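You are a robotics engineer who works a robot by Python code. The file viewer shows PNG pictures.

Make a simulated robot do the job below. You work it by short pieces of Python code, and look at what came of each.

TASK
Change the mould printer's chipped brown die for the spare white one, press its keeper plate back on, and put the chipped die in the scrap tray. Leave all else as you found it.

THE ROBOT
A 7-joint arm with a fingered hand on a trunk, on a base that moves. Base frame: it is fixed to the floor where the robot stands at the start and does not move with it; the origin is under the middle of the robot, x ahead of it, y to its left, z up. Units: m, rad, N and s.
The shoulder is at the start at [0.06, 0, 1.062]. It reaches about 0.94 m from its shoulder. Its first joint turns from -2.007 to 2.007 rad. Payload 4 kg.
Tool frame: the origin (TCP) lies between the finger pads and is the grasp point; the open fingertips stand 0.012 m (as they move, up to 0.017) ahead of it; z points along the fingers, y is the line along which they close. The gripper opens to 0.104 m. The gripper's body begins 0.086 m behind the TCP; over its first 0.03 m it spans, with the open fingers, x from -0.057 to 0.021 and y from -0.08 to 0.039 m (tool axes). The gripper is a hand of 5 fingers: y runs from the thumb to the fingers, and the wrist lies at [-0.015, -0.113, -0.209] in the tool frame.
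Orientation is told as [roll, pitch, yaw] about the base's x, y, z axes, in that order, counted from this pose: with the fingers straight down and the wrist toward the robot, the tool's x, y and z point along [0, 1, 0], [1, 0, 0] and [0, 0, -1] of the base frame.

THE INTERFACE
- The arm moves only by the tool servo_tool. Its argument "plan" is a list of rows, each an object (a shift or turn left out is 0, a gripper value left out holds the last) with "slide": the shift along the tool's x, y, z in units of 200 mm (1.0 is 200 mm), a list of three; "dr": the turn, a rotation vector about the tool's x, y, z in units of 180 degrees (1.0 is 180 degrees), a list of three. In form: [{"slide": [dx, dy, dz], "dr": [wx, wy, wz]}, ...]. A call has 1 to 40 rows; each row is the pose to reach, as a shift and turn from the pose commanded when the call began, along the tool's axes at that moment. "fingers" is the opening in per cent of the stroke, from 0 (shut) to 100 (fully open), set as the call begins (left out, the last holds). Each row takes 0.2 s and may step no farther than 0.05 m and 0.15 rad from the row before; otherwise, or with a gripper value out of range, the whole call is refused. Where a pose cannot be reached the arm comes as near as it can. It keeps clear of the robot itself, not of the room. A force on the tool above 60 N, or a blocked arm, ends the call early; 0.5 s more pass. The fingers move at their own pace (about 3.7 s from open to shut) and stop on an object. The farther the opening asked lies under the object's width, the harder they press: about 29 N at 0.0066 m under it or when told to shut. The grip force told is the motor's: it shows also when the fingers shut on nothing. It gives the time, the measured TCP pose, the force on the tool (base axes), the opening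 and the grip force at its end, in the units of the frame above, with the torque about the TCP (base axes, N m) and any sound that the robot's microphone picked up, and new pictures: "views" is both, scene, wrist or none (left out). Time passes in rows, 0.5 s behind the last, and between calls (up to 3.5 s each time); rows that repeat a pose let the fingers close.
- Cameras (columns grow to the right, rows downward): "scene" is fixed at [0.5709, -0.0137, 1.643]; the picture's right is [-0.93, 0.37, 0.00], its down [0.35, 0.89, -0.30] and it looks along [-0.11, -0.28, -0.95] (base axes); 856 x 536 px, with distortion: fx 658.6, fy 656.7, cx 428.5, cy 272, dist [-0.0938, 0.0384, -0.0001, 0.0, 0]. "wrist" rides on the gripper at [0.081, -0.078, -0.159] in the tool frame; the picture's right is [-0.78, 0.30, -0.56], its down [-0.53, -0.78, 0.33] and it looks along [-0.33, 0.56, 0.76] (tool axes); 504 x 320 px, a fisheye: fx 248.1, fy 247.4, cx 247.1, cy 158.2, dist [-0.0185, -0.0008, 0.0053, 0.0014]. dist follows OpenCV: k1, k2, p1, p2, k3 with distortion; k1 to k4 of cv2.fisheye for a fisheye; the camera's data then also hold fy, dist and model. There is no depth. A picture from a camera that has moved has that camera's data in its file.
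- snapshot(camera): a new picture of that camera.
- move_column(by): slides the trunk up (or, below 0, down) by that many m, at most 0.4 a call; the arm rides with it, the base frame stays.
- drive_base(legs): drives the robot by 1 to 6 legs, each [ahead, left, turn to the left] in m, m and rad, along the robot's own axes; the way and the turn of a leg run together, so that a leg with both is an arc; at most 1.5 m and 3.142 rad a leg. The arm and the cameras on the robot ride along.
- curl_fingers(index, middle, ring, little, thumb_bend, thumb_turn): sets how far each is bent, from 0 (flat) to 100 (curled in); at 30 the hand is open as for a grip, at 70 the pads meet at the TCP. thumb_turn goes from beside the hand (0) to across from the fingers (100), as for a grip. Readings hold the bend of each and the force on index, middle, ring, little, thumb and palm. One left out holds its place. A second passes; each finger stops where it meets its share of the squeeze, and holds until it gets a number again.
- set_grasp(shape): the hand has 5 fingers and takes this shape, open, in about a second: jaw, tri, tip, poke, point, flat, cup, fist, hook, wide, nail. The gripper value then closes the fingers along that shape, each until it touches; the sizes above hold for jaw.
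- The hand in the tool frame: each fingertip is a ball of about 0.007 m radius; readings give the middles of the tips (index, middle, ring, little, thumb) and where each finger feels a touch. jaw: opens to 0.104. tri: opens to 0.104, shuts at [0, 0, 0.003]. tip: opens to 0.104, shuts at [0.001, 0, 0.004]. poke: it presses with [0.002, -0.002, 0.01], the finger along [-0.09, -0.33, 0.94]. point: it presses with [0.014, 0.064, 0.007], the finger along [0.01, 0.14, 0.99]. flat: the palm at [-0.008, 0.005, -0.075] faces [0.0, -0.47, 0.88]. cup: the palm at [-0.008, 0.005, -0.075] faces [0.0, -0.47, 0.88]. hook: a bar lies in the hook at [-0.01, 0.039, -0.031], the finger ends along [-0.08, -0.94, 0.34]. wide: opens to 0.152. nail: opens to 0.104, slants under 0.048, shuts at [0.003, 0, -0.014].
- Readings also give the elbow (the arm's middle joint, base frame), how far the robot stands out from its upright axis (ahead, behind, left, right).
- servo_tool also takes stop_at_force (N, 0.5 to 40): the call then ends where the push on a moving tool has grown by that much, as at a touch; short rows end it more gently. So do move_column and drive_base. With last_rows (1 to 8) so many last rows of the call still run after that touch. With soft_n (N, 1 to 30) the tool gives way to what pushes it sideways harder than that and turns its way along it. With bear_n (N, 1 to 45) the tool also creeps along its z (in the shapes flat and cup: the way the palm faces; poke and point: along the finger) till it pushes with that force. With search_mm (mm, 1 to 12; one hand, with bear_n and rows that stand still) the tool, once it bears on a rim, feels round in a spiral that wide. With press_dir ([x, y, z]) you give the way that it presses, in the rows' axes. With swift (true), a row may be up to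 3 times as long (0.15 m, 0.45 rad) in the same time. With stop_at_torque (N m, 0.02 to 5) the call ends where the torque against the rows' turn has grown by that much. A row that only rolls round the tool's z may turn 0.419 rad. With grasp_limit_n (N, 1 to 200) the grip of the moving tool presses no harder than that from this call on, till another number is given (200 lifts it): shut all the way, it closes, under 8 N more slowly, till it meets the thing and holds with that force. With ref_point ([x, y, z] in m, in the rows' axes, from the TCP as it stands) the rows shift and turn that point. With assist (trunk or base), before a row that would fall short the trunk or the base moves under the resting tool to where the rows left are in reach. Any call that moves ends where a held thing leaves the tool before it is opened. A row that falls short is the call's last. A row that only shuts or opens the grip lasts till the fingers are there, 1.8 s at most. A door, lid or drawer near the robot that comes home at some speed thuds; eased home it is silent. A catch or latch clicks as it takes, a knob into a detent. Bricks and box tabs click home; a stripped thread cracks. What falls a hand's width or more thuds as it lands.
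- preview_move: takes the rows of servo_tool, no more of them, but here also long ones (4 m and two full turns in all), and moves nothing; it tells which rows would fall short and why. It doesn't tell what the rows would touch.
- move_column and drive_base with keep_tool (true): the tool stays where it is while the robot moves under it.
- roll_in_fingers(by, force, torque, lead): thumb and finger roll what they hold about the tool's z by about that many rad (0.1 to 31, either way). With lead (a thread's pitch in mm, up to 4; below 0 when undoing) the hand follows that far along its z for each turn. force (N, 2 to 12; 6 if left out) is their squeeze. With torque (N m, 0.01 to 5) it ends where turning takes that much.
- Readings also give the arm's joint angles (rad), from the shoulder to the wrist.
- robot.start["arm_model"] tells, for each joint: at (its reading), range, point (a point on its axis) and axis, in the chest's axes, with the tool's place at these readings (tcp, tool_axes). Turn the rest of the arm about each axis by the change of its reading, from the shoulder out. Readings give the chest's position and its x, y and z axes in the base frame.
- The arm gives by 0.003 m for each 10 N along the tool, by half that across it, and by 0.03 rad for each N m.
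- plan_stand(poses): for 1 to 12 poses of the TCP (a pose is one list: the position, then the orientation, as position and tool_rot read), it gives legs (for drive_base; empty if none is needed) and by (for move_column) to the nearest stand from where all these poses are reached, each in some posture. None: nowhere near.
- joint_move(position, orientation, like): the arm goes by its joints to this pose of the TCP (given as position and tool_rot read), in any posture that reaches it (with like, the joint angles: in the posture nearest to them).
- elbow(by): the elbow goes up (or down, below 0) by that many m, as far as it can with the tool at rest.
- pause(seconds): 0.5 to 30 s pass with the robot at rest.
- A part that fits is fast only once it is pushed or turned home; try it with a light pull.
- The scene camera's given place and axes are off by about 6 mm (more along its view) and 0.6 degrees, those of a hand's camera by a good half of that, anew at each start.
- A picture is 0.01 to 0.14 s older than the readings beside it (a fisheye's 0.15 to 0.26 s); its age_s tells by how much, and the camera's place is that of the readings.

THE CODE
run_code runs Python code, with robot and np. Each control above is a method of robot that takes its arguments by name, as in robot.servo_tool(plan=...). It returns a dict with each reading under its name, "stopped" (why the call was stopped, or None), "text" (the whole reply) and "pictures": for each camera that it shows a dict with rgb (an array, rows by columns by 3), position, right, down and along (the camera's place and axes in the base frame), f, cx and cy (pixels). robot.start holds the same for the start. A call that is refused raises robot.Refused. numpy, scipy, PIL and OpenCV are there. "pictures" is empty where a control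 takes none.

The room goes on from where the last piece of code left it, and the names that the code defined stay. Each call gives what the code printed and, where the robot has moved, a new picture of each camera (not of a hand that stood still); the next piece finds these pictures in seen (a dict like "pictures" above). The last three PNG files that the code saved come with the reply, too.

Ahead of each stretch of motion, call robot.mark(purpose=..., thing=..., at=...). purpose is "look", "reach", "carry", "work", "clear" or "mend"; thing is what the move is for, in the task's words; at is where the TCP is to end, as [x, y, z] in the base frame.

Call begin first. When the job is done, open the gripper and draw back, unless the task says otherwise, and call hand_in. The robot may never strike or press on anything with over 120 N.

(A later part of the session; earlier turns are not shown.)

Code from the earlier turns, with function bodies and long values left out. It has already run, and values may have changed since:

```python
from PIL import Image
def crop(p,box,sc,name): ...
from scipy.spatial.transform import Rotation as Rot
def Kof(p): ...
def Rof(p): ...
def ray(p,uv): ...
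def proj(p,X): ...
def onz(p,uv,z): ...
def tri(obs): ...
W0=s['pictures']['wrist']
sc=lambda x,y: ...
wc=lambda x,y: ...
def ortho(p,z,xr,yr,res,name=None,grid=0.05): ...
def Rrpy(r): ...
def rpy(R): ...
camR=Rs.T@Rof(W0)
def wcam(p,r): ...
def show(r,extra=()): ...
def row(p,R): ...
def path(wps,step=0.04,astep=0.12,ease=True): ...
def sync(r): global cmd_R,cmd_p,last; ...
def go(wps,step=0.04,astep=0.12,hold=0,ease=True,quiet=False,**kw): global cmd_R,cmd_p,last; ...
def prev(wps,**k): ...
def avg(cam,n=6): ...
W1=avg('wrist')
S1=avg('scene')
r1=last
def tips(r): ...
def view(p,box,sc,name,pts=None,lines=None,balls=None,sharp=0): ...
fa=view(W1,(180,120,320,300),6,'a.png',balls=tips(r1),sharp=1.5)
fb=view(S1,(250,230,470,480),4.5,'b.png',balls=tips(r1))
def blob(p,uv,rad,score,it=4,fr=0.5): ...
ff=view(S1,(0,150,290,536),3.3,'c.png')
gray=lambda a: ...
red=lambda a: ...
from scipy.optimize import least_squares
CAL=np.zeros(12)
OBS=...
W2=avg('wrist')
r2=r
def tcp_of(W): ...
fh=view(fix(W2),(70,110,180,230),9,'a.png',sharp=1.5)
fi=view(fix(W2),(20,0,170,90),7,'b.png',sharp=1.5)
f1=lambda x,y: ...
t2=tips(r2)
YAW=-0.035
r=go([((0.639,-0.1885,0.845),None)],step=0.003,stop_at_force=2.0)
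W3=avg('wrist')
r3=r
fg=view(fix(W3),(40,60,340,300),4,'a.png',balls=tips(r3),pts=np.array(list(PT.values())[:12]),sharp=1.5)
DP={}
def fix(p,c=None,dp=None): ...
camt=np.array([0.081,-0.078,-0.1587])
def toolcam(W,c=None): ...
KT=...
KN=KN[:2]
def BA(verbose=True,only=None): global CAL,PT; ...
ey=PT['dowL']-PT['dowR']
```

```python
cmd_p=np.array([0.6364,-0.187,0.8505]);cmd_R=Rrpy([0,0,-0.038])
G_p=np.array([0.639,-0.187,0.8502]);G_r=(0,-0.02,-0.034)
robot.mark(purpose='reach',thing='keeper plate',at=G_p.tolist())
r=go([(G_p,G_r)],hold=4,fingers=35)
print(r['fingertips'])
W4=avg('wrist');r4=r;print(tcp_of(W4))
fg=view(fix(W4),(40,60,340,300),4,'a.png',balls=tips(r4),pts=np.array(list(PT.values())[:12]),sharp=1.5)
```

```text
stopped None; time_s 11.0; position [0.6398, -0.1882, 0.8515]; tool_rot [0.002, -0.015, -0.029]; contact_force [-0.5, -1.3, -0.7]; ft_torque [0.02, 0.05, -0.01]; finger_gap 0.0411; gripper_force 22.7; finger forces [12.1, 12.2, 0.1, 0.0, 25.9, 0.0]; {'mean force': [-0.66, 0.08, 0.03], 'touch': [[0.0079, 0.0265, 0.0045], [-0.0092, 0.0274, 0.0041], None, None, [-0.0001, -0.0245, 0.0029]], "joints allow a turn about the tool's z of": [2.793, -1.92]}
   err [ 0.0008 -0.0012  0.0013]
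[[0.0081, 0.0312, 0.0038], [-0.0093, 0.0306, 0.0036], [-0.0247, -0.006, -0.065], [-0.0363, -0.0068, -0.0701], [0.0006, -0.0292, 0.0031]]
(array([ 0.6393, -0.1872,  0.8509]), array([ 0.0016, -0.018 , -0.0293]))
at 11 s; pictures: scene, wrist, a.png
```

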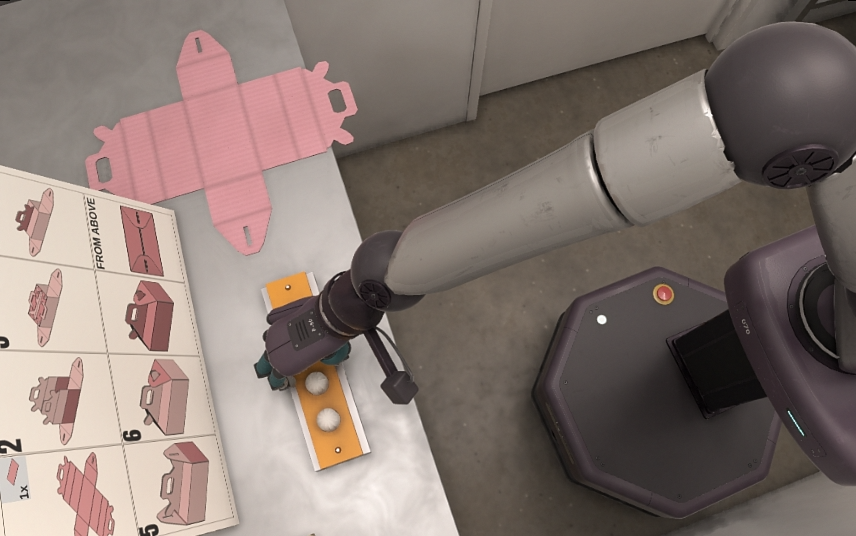

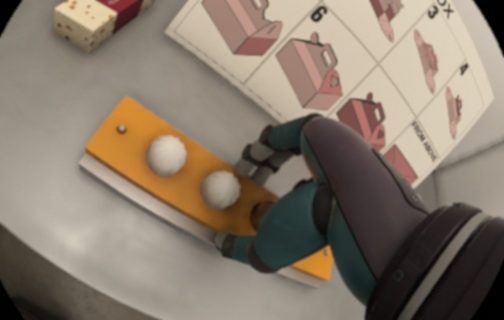

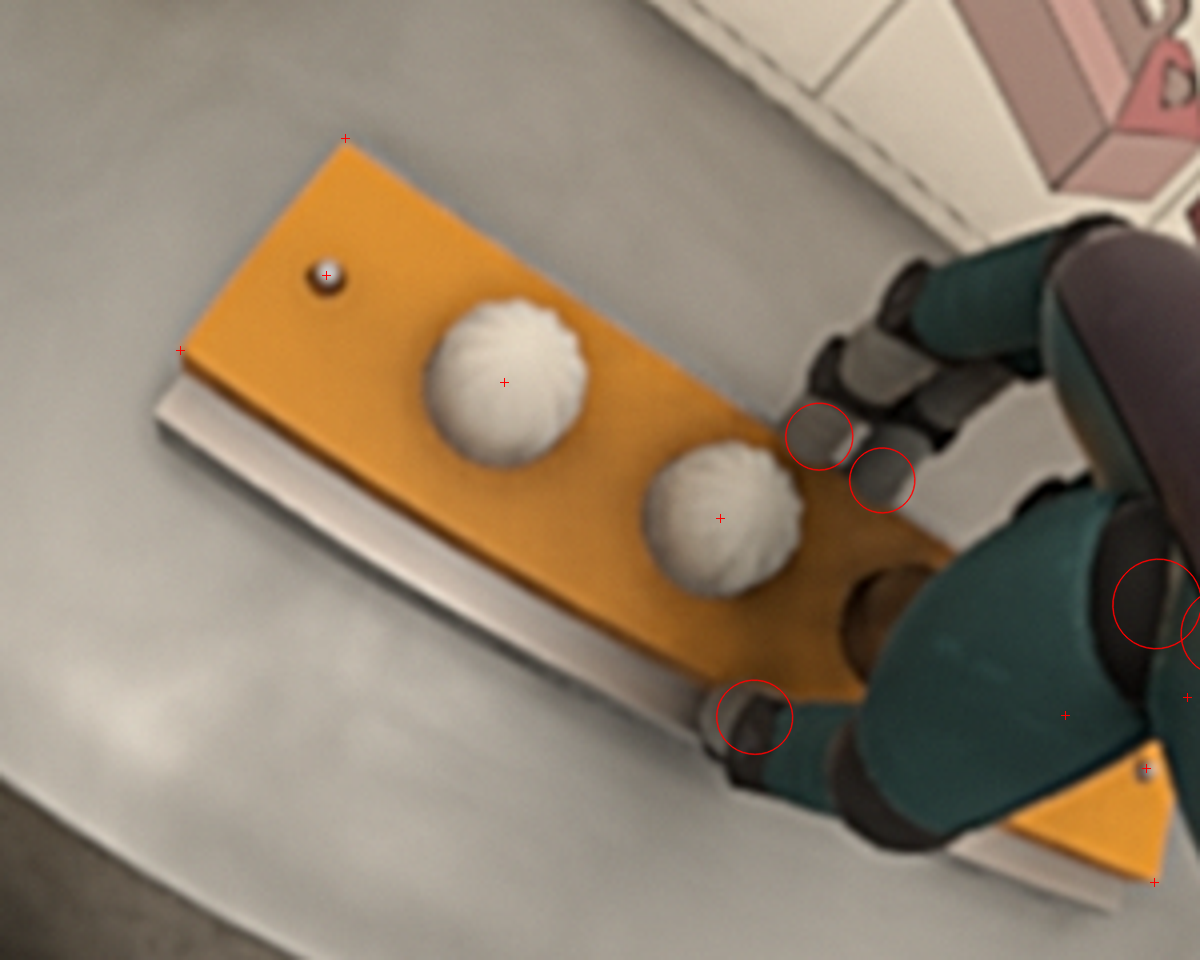

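```python
robot.mark(purpose='work',thing='keeper plate',at=(G_p+[0,0,0.016]).tolist())
r=go([(G_p+[0,0,0.016],None)],step=0.002,stop_at_force=32)
print(r['fingertips'])
W5=avg('wrist');r5=r;print(tcp_of(W5))
fg=view(fix(W5),(40,60,340,300),4,'a.png',balls=tips(r5),pts=np.array(list(PT.values())[:12]+[PT['baseNL'],PT['baseNR']]),sharp=1.5)
```

```text
stopped stopped in row 10: the held thing left the tool; the commanded pose is now the measured one; time_s 13.9; position [0.6411, -0.1873, 0.8664]; tool_rot [0.002, -0.015, -0.029]; contact_force [-0.2, 0.5, 0.5]; ft_torque [0.05, -0.01, -0.01]; finger_gap 0.0361; gripper_force 0.0; finger forces [0.1, 0.0, 0.1, 0.1, 0.0, 0.1]; {"joints allow a turn about the tool's z of": [2.793, -1.92], 'heard': 'pop', 'stopped in row 10': 'the held thing left the tool; the commanded pose is now the measured one'}
   err [0. 0. 0.]
[[0.0105, 0.0295, 0.0053], [-0.0086, 0.0282, 0.0042], [-0.0253, -0.0075, -0.0575], [-0.0363, -0.0083, -0.0657], [-0.0012, -0.0298, 0.0042]]
(array([ 0.6435, -0.1867,  0.8664]), array([ 0.0023, -0.0204, -0.028 ]))
at 14 s; pictures: scene, wrist, a.png
```

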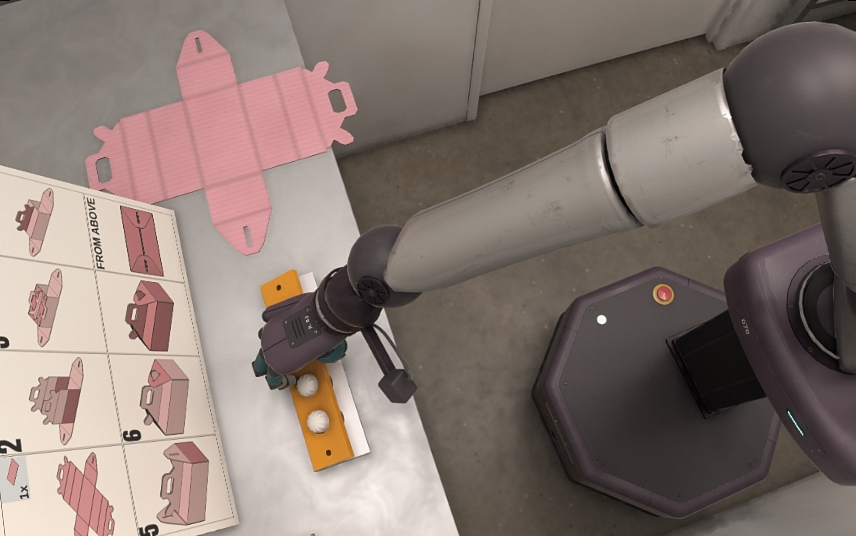

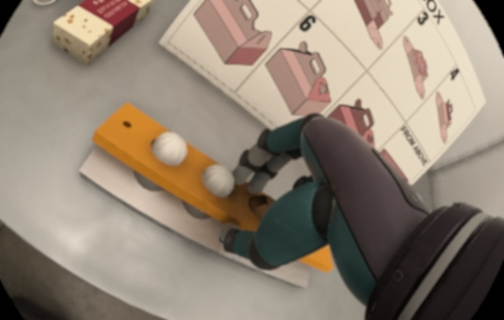

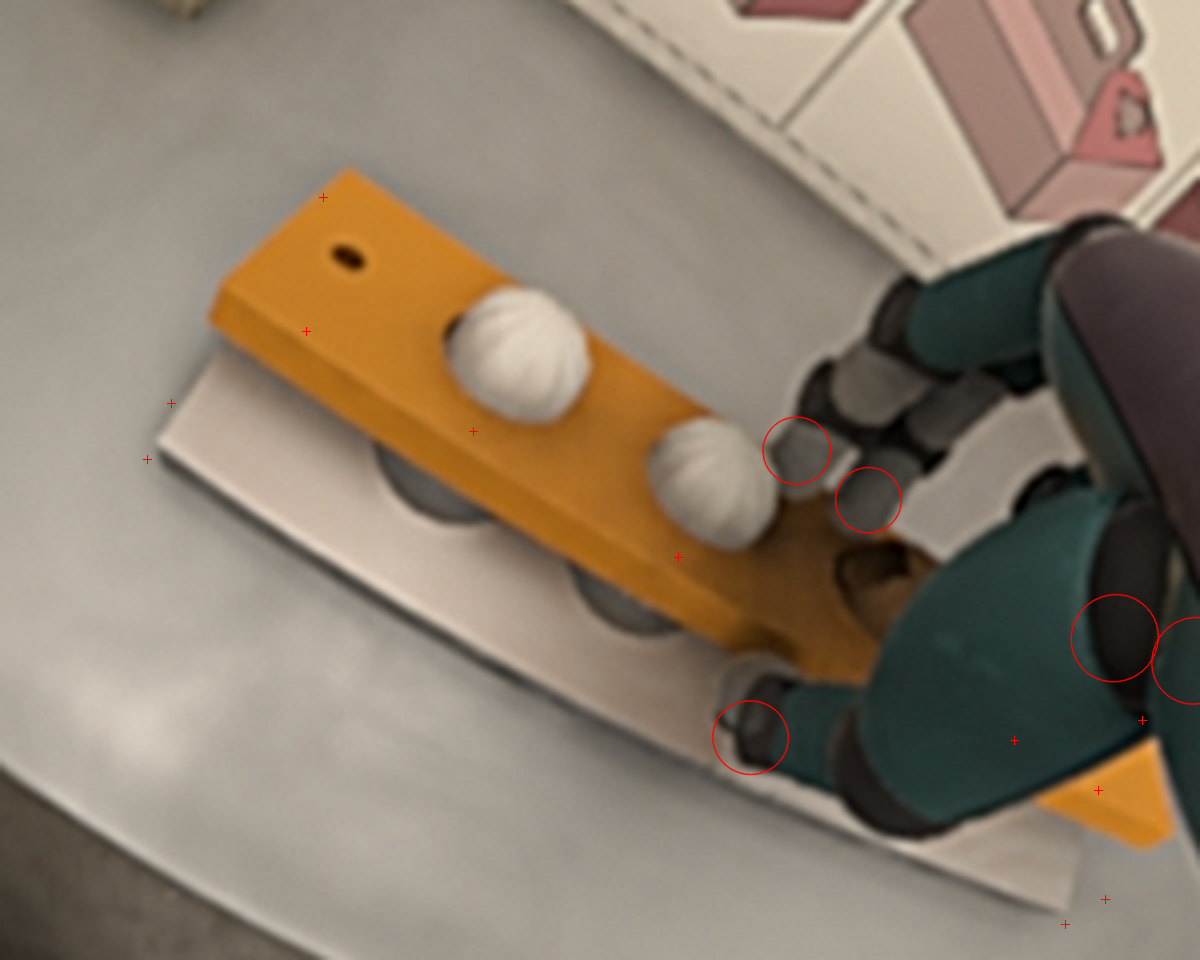

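```python
W5=avg('wrist');S5=avg('scene');print(tcp_of(W5),tcp_of(seen['wrist']))
fg=view(fix(W5),(60,80,350,300),4.5,'a.png',pts=np.array([PT[k] for k in('dowL','dowR','baseNL','baseNR')]),sharp=1.5)
fh=view(fix(S5),(230,255,400,485),5,'b.png',pts=np.array([PT[k] for k in('dowL','dowR','baseNL','baseNR','d3','d4')]))
print(r5['text'])
```

```text
(array([ 0.6435, -0.1867,  0.8664]), array([ 0.0023, -0.0204, -0.028 ])) (array([ 0.6435, -0.1867,  0.8664]), array([ 0.0023, -0.0204, -0.028 ]))
time_s: 13.9
position: [0.6411, -0.1873, 0.8664]
tool_rot: [0.002, -0.015, -0.029]
contact_force: [-0.2, 0.5, 0.5]
ft_torque: [0.05, -0.01, -0.01]
finger_gap: 0.0361
gripper_force: 0.0
shape: tri
bend: [53.0, 54.0, 97.0, 98.0, 55.0, 100.0]
finger forces: [0.1, 0.0, 0.1, 0.1, 0.0, 0.1]
fingertips: [[0.0105, 0.0295, 0.0053], [-0.0086, 0.0282, 0.0042], [-0.0253, -0.0075, -0.0575], [-0.0363, -0.0083, -0.0657], [-0.0012, -0.0298, 0.0042]]
joint angles: [0.532, 0.784, 0.178, 1.538, 0.546, 0.248, -0.906]
elbow: [0.2733, -0.127, 1.3111]
joints allow a turn about the tool's z of: [2.793, -1.92]
trunk travel left (down, up): [-0.642, 0.348]
robot x, y, heading: [-0.0002, 0.0022, 0.003]
stands out: [0.704, 0.276, 0.276, 0.276]
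chest position: [0.0033, -0.0007, 1.0626]
chest axes: [[1.0, 0.0002, -0.0021], [-0.0002, 1.0, 0.0002], [0.0021, -0.0002, 1.0]]
heard: pop
stopped in row 10: the held thing left the tool; the commanded pose is now the measured one
at 14 s; pictures: a.png, b.png
```

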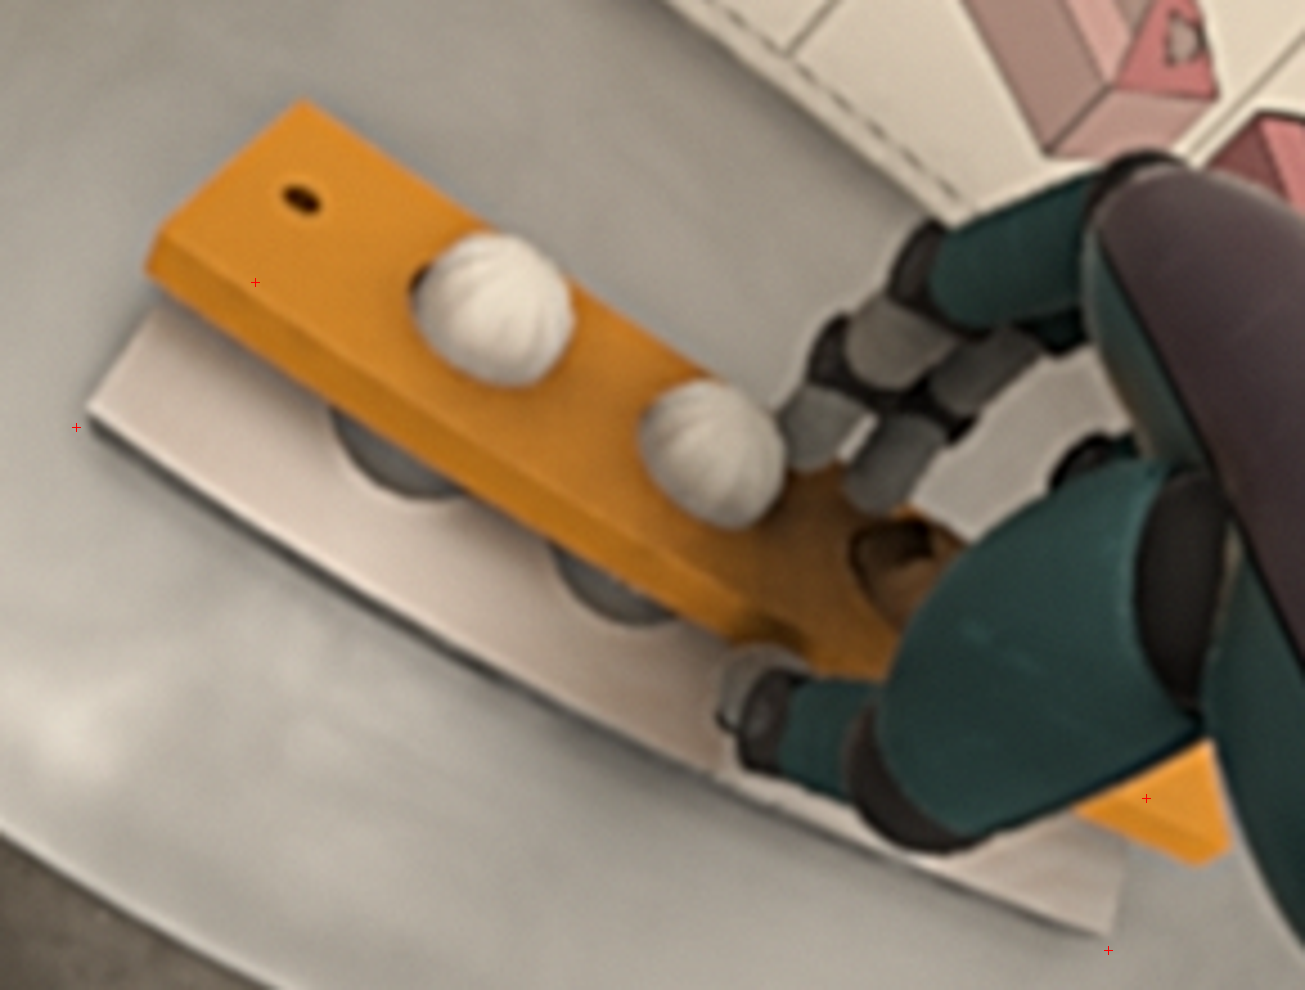

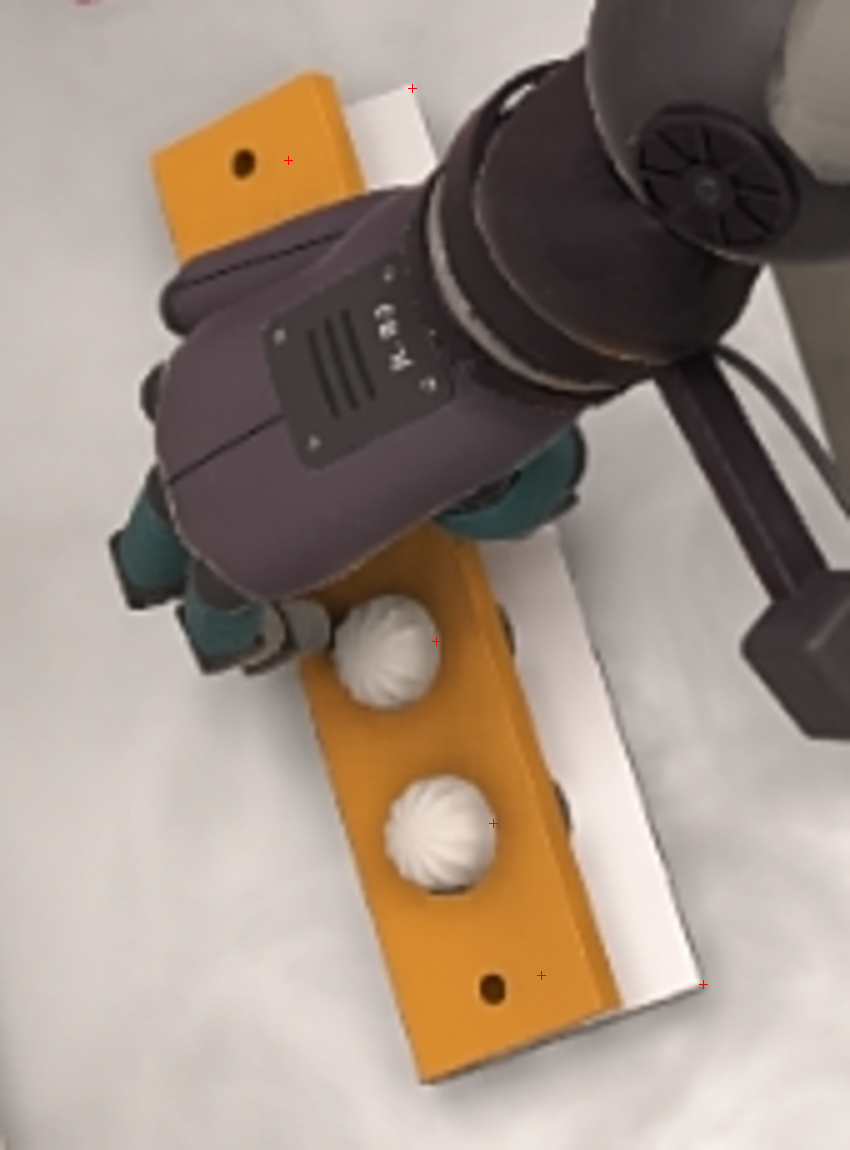

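```python
fj=view(fix(W5),(140,0,500,200),3.5,'a.png',pts=np.array([PT[k] for k in('bL','x23','x34','six','p5','p6','p6b','x12b','r1','five')]),sharp=1.5)
```

```text
at 14 s; pictures: a.png
```

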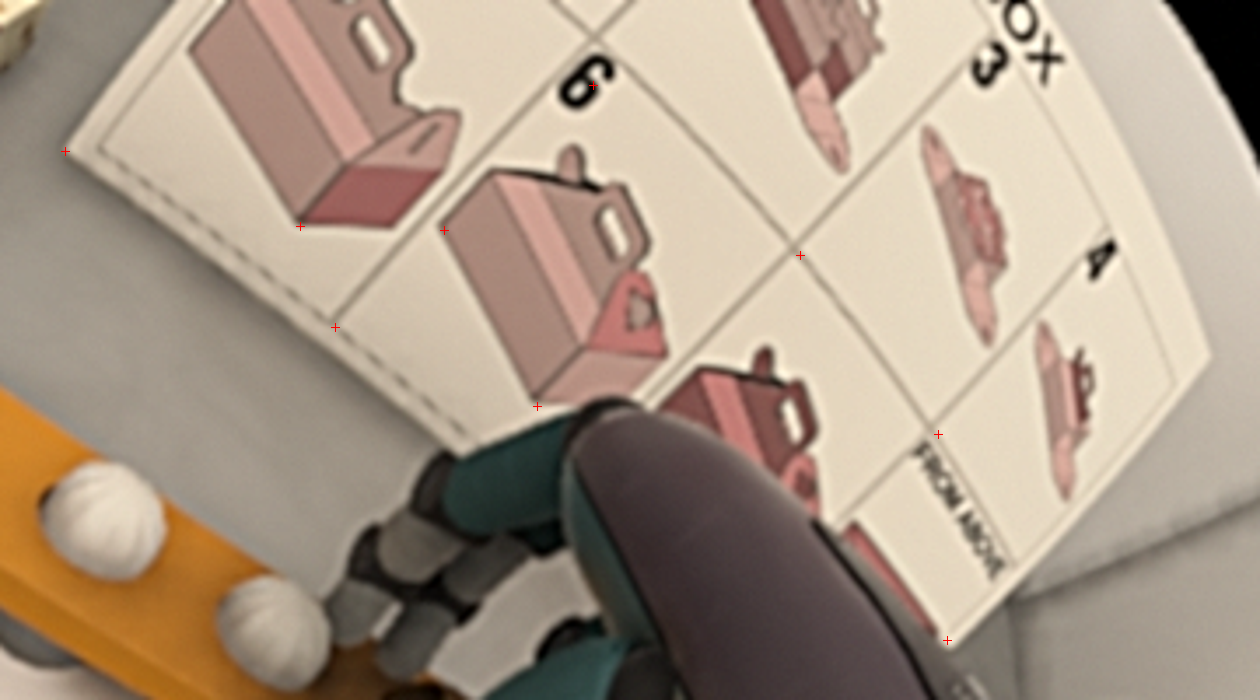

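```python
def locate(W,obs):
    def res(dp):
        c=fix(W,None,dp)
        return np.concatenate([dp/np.array([.002]*3+[.004]*3)]+[(proj(c,PT[n])[0]-u)/.6 for n,u in obs.items()])
    R=least_squares(res,np.zeros(6),x_scale=.01,loss='soft_l1');DP[id(W)]=R.x
    print('dp',R.x,'true tcp',tcp_of(W)[0]+R.x[:3],tcp_of(W)[1]+R.x[3:],(R.fun[6:]*.6).round(1))
locate(W5,{'baseNL':fg(85,408),'baseNR':fg(1110,935),'bL':fj(65,150),'p5':fj(300,223),'p6':fj(441,228),'p6b':fj(533,400),'x23':fj(797,249),'x34':fj(932,427),'six':fj(588,83),'x12b':fj(332,322)})
PW,PL,PTH=0.026,0.1196,0.011
def fitplate(obs,x0):
    def res(x):
        R=Rot.from_euler('xyz',x[3:6]).as_matrix()
        return np.concatenate([proj(c,x[:3]+R@np.array(m))[0]-u for c,m,u in obs])
    R=least_squares(res,x0,x_scale=.01,loss='soft_l1');print('plate',R.x,R.fun.round(1));return R.x
c5,s5=fix(W5),fix(S5)
PP=fitplate([(c5,(PW,PL,0),fg(302,97)),(c5,(-PW,PL,0),fg(160,227)),(c5,(0,.1058,0),fg(301,199)),(c5,(-PW,PL,-PTH),fg(143,270)),(c5,(-PW,-PL,0),fg(1231,846)),(c5,(-PW,-PL,-PTH),fg(1203,867)),
 (s5,(PW,PL,0),fh(421,1080)),(s5,(0,.1058,0),fh(492,989)),(s5,(0,-.1058,0),fh(243,163)),(s5,(PW,-PL,0),fh(149,156)),(s5,(-PW,-PL,0),fh(309,69)),(s5,(-PW,-PL,-PTH),fh(332,75)),(s5,(-PW,PL,-PTH),fh(624,1005))],[.65,-.187,.86,0,.5,-.03])
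print('d4',tri([(c5,fg(494,309)),(s5,fh(441,832))]),'d3',tri([(c5,fg(712,453)),(s5,fh(387,652))]))
Rp=Rot.from_euler('xyz',PP[3:]).as_matrix()
for m in [(-PW,0,0),(-PW,0,-PTH),(PW,0,0),(PW,0,-PTH)]: print(m,PP[:3]+Rp@m)
print(tips(r5))
for u in [(333,420),(350,460),(400,494),(440,499),(465,492)]:
    X=onz(c5,fg(*u),0.8395);print(X,np.linalg.norm(X[:2]-PT['d4'][:2]))
# spare geometry
c2=fix(W2);c1=fix(W1)
for u in [(93,85),(272,50),(165,128),(120,15),(250,10)]: print('W2',onz(c2,fi(*u),0.824))
for u in [(298,385),(402,420),(350,445)]: print('W1',onz(c1,f1(*u),0.824))
```

```text
dp [-0.0036 -0.0006  0.001   0.0016 -0.0041 -0.0007] true tcp [ 0.64   -0.1872  0.8674] [ 0.0039 -0.0245 -0.0286] [-0.2  0.5 -0.4  0.1  0.7 -0.2 -0.3 -0.2  0.  -0.5  0.4 -0.1 -0.7  0.2
  0.1  0.1 -0.1 -0.2  0.7  0.2]
plate [ 0.6497 -0.1875  0.8599 -0.0009  0.4563 -0.0335] [ 0.5  0.3  0.  -0.8  0.6 -0.2 -0.6  1.3  1.5  0.2 -0.7  0.5  0.   0.2
 -0.  -0.1 -0.3  0.3 -0.2  0.2 -0.3  0.4  0.3  0.4  0.3 -0. ]
d4 (array([ 0.652 , -0.1191,  0.8648]), [np.float64(0.0002676672446695061), np.float64(0.0002676672446694745)]) d3 (array([ 0.6506, -0.1639,  0.8631]), [np.float64(0.00032418015364387944), np.float64(0.00032418015364391424)])
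(-0.026, 0, 0) [ 0.6264 -0.1867  0.8714]
(-0.026, 0, -0.011) [ 0.6216 -0.1865  0.8615]
(0.026, 0, 0) [ 0.6731 -0.1882  0.8485]
(0.026, 0, -0.011) [ 0.6682 -0.1881  0.8386]
[[ 0.671  -0.1777  0.8616]
 [ 0.6691 -0.1967  0.8626]
 [ 0.632  -0.2125  0.9237]
 [ 0.6308 -0.2234  0.9319]
 [ 0.6113 -0.1876  0.8618]]
[ 0.6305 -0.1049  0.8395] 0.016695257124083703
[ 0.6258 -0.1108  0.8395] 0.01664265246615945
[ 0.625  -0.1213  0.8395] 0.01610636409779246
[ 0.6279 -0.128   0.8395] 0.01629105077395591
[ 0.6313 -0.1314  0.8395] 0.0163967857097204
W2 [0.7387 0.1337 0.824 ]
W2 [0.7676 0.1125 0.824 ]
W2 [0.7392 0.1115 0.824 ]
W2 [0.7557 0.1472 0.824 ]
W2 [0.7733 0.1264 0.824 ]
W1 [0.7355 0.1314 0.824 ]
W1 [0.7701 0.1165 0.824 ]
W1 [0.7446 0.1065 0.824 ]
at 14 s; pictures: none, as the robot has not moved
```

```python
def die_lines(b,R=np.eye(3),H=0.036,rb=0.0135,rf=0.016,hf=0.003,hd=0.0135):
    t=np.linspace(0,2*np.pi,40);L=[]
    prof=[(rf,0),(rf,hf),(rb,hf)]+[(rb*np.cos(a),H-hd+hd*np.sin(a)) for a in (0,.4,.8,1.2,1.5)]
    for r_,z in prof: L.append(np.array(b)+np.stack([r_*np.cos(t),r_*np.sin(t),np.full(40,z)],1)@R.T)
    return L
ims=[]
def tile(items,name):
    ims=[]
    for c,X,half,sc_,kw in items:
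        u=proj(c,X)[0].round().astype(int);view(c,(u[0]-half,u[1]-half,u[0]+half,u[1]+half),sc_,'/tmp/t.png',**kw);ims.append(np.array(Image.open('/tmp/t.png')))
    Image.fromarray(np.hstack(ims)).save(name)
sp=np.array([0.753,0.1235,0.822]);d4b=np.array([0.6408,-0.118,0.833])
Ld=die_lines(d4b)[3:]
tile([(fix(W1),sp+[0,0,.015],16,12,dict(lines=die_lines(sp),sharp=1)),(fix(W1),sp+[0,0,.015],16,12,dict(sharp=1)),(fix(W2),sp+[0,0,.005],16,12,dict(lines=die_lines(sp),sharp=1))],'a.png')
tile([(fix(W0),PT['d4'],16,12,dict(lines=Ld,sharp=1)),(fix(W1),PT['d4'],16,12,dict(lines=Ld,sharp=1)),(fix(W3),PT['d4'],32,6,dict(lines=Ld,sharp=1)),(fix(S1),PT['d4'],16,12,dict(lines=Ld))],'b.png')
Rt=Rot.from_euler('y',0.42).as_matrix()
Lt=die_lines(np.array([0.6515,-0.119,0.863])-Rt@[0,0,0.0225],Rt)+die_lines(np.array([0.650,-0.1639,0.8615])-Rt@[0,0,0.0225],Rt)
tile([(c5,(0.645,-0.14,0.855),60,6,dict(lines=Lt,sharp=1)),(s5,(0.645,-0.14,0.855),40,9,dict(lines=Lt))],'c.png')
```

```text
at 14 s; pictures: b.png, t.png, c.png
```

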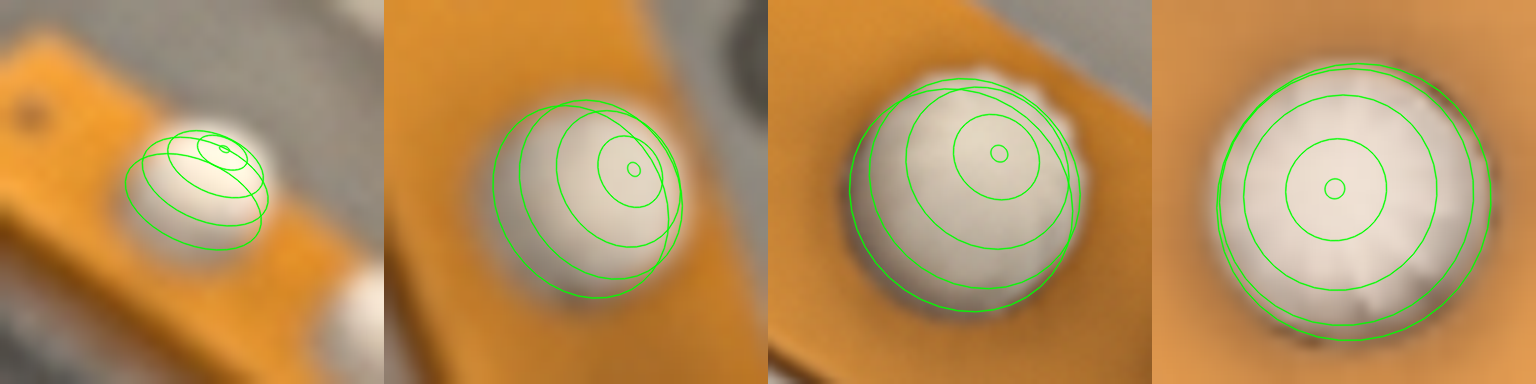

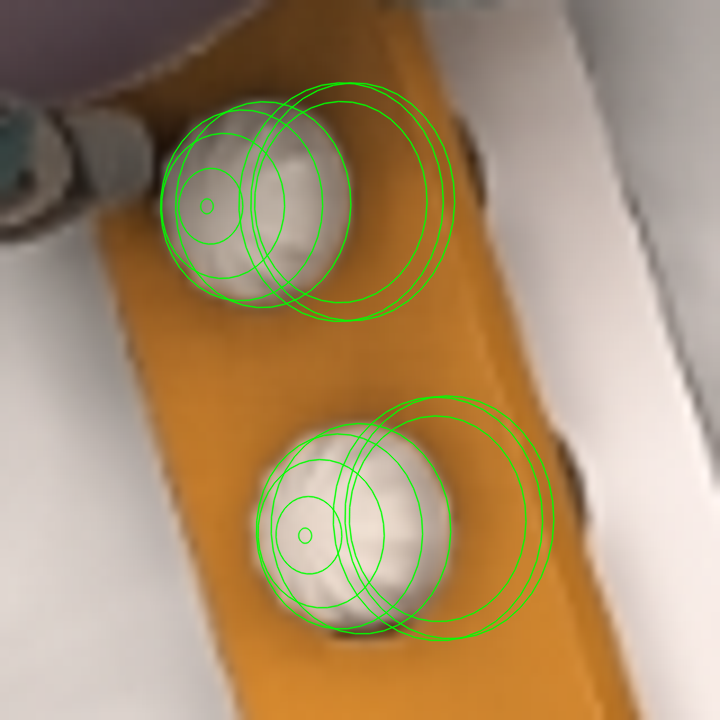

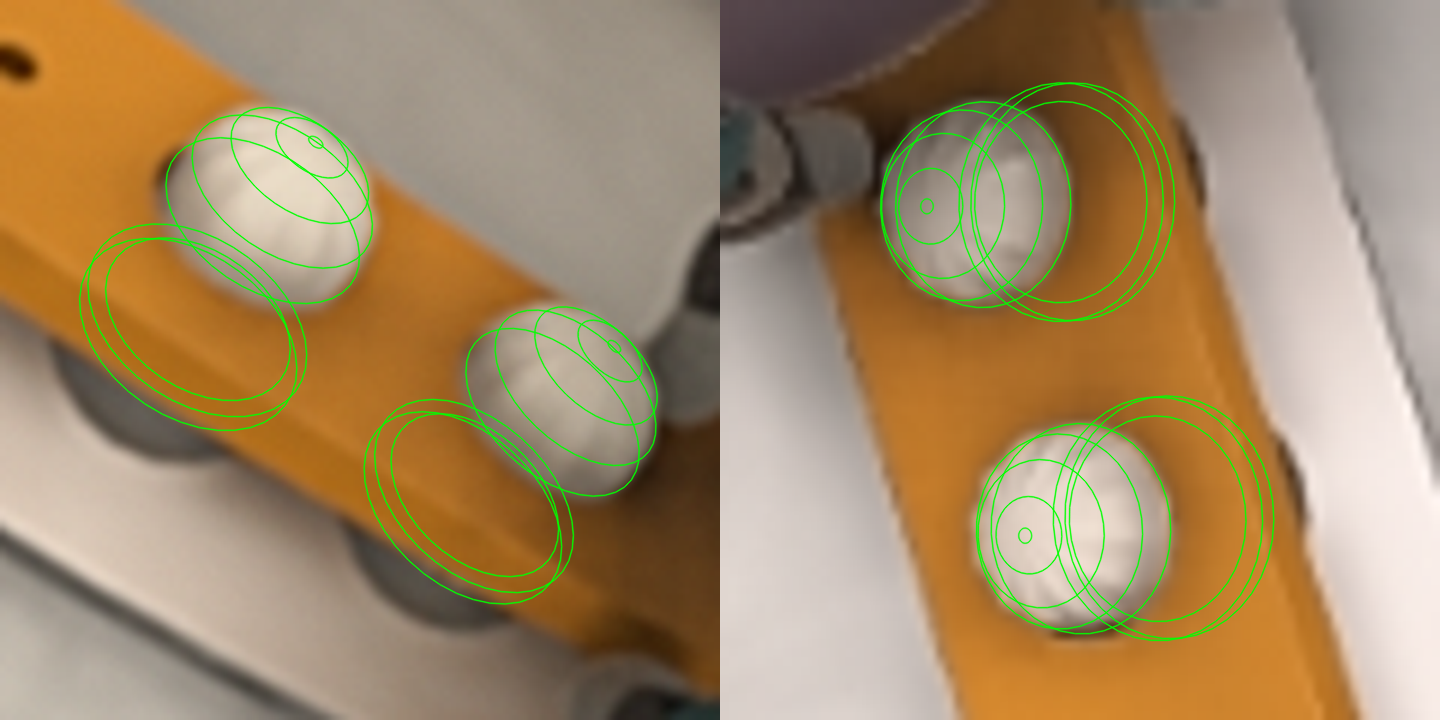

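View /workdir/runs/start0/a.png

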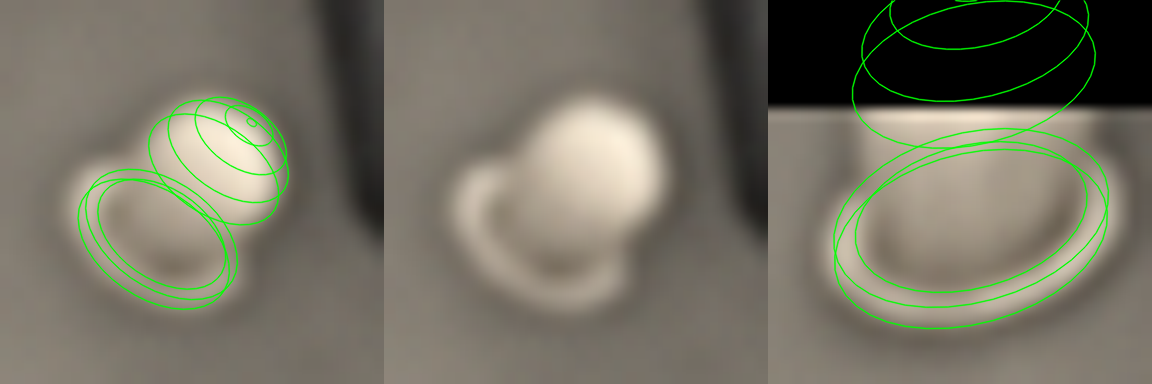

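```python
cmd_p=np.array([0.6405,-0.1872,0.867]);cmd_R=Rrpy([0.002,-0.019,-0.029])
B_p=np.array([0.6497,-0.1875,0.8605]);B_r=(0,0.411,-0.033)
robot.mark(purpose='mend',thing='keeper plate',at=B_p.tolist())
ps_=[(cmd_p,cmd_R)]*3+path([(B_p,B_r)],astep=0.06)
r=robot.servo_tool(plan=[row(p,R) for p,R in ps_],fingers=60,stop_at_force=5,grasp_limit_n=6);show(r);last=r
if r['stopped']: sync(r)
else: cmd_p,cmd_R=ps_[-1]
print(r['fingertips'])
W6=avg('wrist');S6=avg('scene');r6=r;print(tcp_of(W6))
def plate_lines(x):
    R=Rot.from_euler('xyz',x[3:6]).as_matrix();L=[]
    def seg(a,b): return np.linspace(a,b,25)
    C=[(-PW,-PL),(-PW,PL),(PW,PL),(PW,-PL)]
    for i in range(4): L.append(seg((*C[i],0),(*C[(i+1)%4],0)))
    L.append(seg((-PW,-PL,-PTH),(-PW,PL,-PTH)))
    t=np.linspace(0,2*np.pi,30)
    for y in(-.1058,.1058): L.append(np.stack([.0036*np.cos(t),y+.0036*np.sin(t),0*t],1))
    return [np.array(x[:3])+l@R.T for l in L]
STAT=('bL','x23','x34','six','p5','p6','p6b','x12b','baseNL','baseNR')
fg=view(fix(W6),(60,0,400,300),4,'a.png',pts=np.array([PT[k] for k in STAT]),lines=plate_lines(PP),sharp=1.5)
```

```text
stopped None; time_s 17.2; position [0.6504, -0.1878, 0.8618]; tool_rot [-0.002, 0.412, -0.03]; contact_force [0.3, 0.5, 0.4]; ft_torque [0.02, -0.01, 0.04]; finger_gap 0.0612; gripper_force 0.0; finger forces [0.1, 0.1, 0.0, 0.0, 0.1, 0.1]; {"joints allow a turn about the tool's z of": [1.745, -1.047]}
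[[0.0085, 0.0386, 0.0036], [-0.0082, 0.0384, 0.0043], [-0.0251, -0.0074, -0.0549], [-0.0373, -0.0083, -0.0614], [0.0004, -0.0382, 0.0028]]
(array([ 0.6496, -0.1872,  0.8611]), array([-0.0013,  0.4093, -0.0294]))
at 17 s; pictures: scene, wrist, a.png
```

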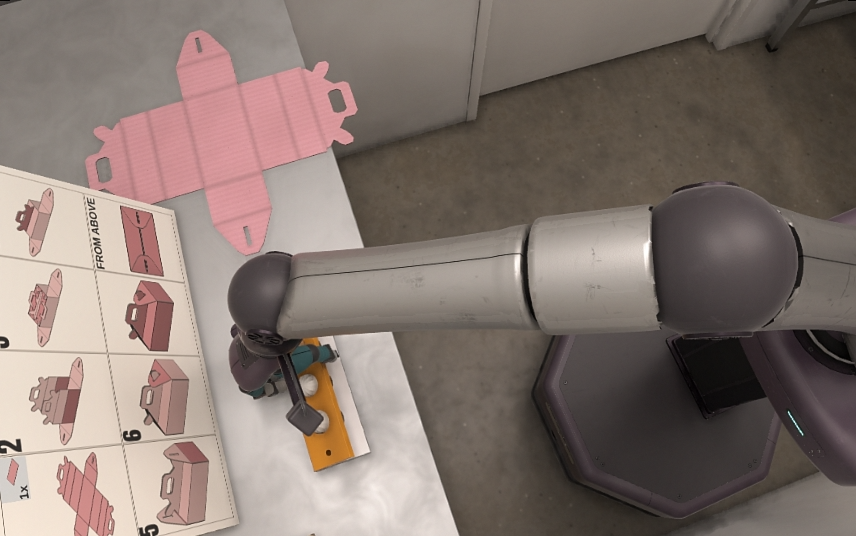

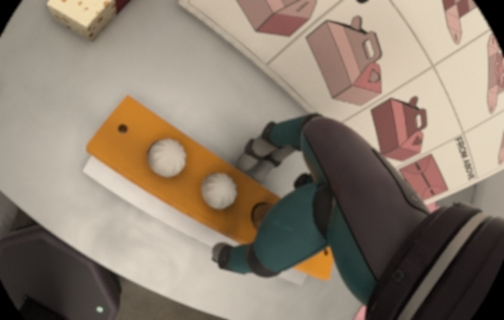

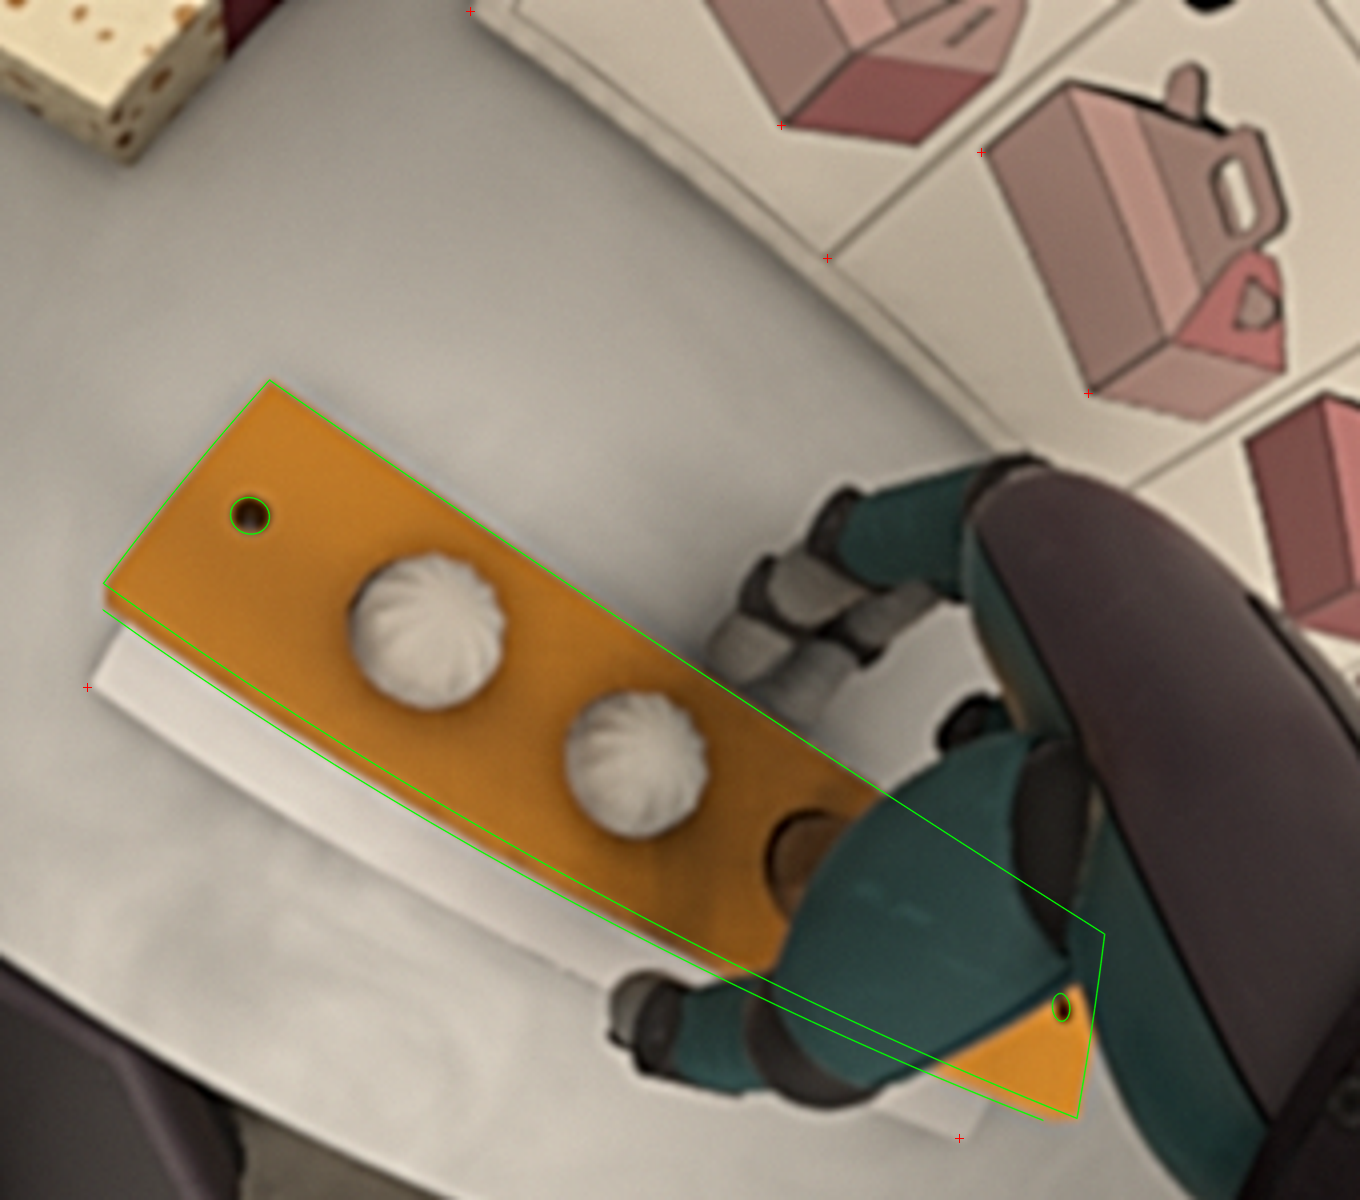

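```python
robot.mark(purpose='mend',thing='keeper plate',at=(B_p+[0,0,-0.001]).tolist())
r=go([(B_p+[-0.0003,0,-0.001],None)],hold=7,fingers=35,grasp_limit_n=6)
print(r['fingertips'])
W7=avg('wrist');r7=r;print(tcp_of(W7))
fg=view(fix(W7),(60,0,400,300),4,'a.png',pts=np.array([PT[k] for k in STAT]),lines=plate_lines(PP),sharp=1.5)
```

```text
stopped None; time_s 18.9; position [0.6512, -0.1876, 0.8621]; tool_rot [-0.002, 0.408, -0.032]; contact_force [4.5, -0.5, 2.2]; ft_torque [-0.06, -0.14, -0.03]; finger_gap 0.0496; gripper_force 5.9; finger forces [3.5, 4.5, 0.0, 0.0, 4.4, 0.1]; {'mean force': [2.74, -0.58, 1.25], 'touch': [[0.0092, 0.0278, 0.0032], [-0.0047, 0.0316, 0.0109], None, None, [0.0002, -0.0254, 0.0034]], "joints allow a turn about the tool's z of": [1.745, -1.047]}
   err [ 0.0018 -0.0001  0.0026]
[[0.0089, 0.0316, 0.0041], [-0.0084, 0.033, 0.0035], [-0.0254, -0.0061, -0.0635], [-0.0367, -0.0056, -0.0691], [0.0005, -0.0316, 0.0031]]
(array([ 0.6516, -0.1885,  0.8604]), array([-0.0042,  0.4032, -0.0319]))
at 19 s; pictures: scene, wrist, a.png
```

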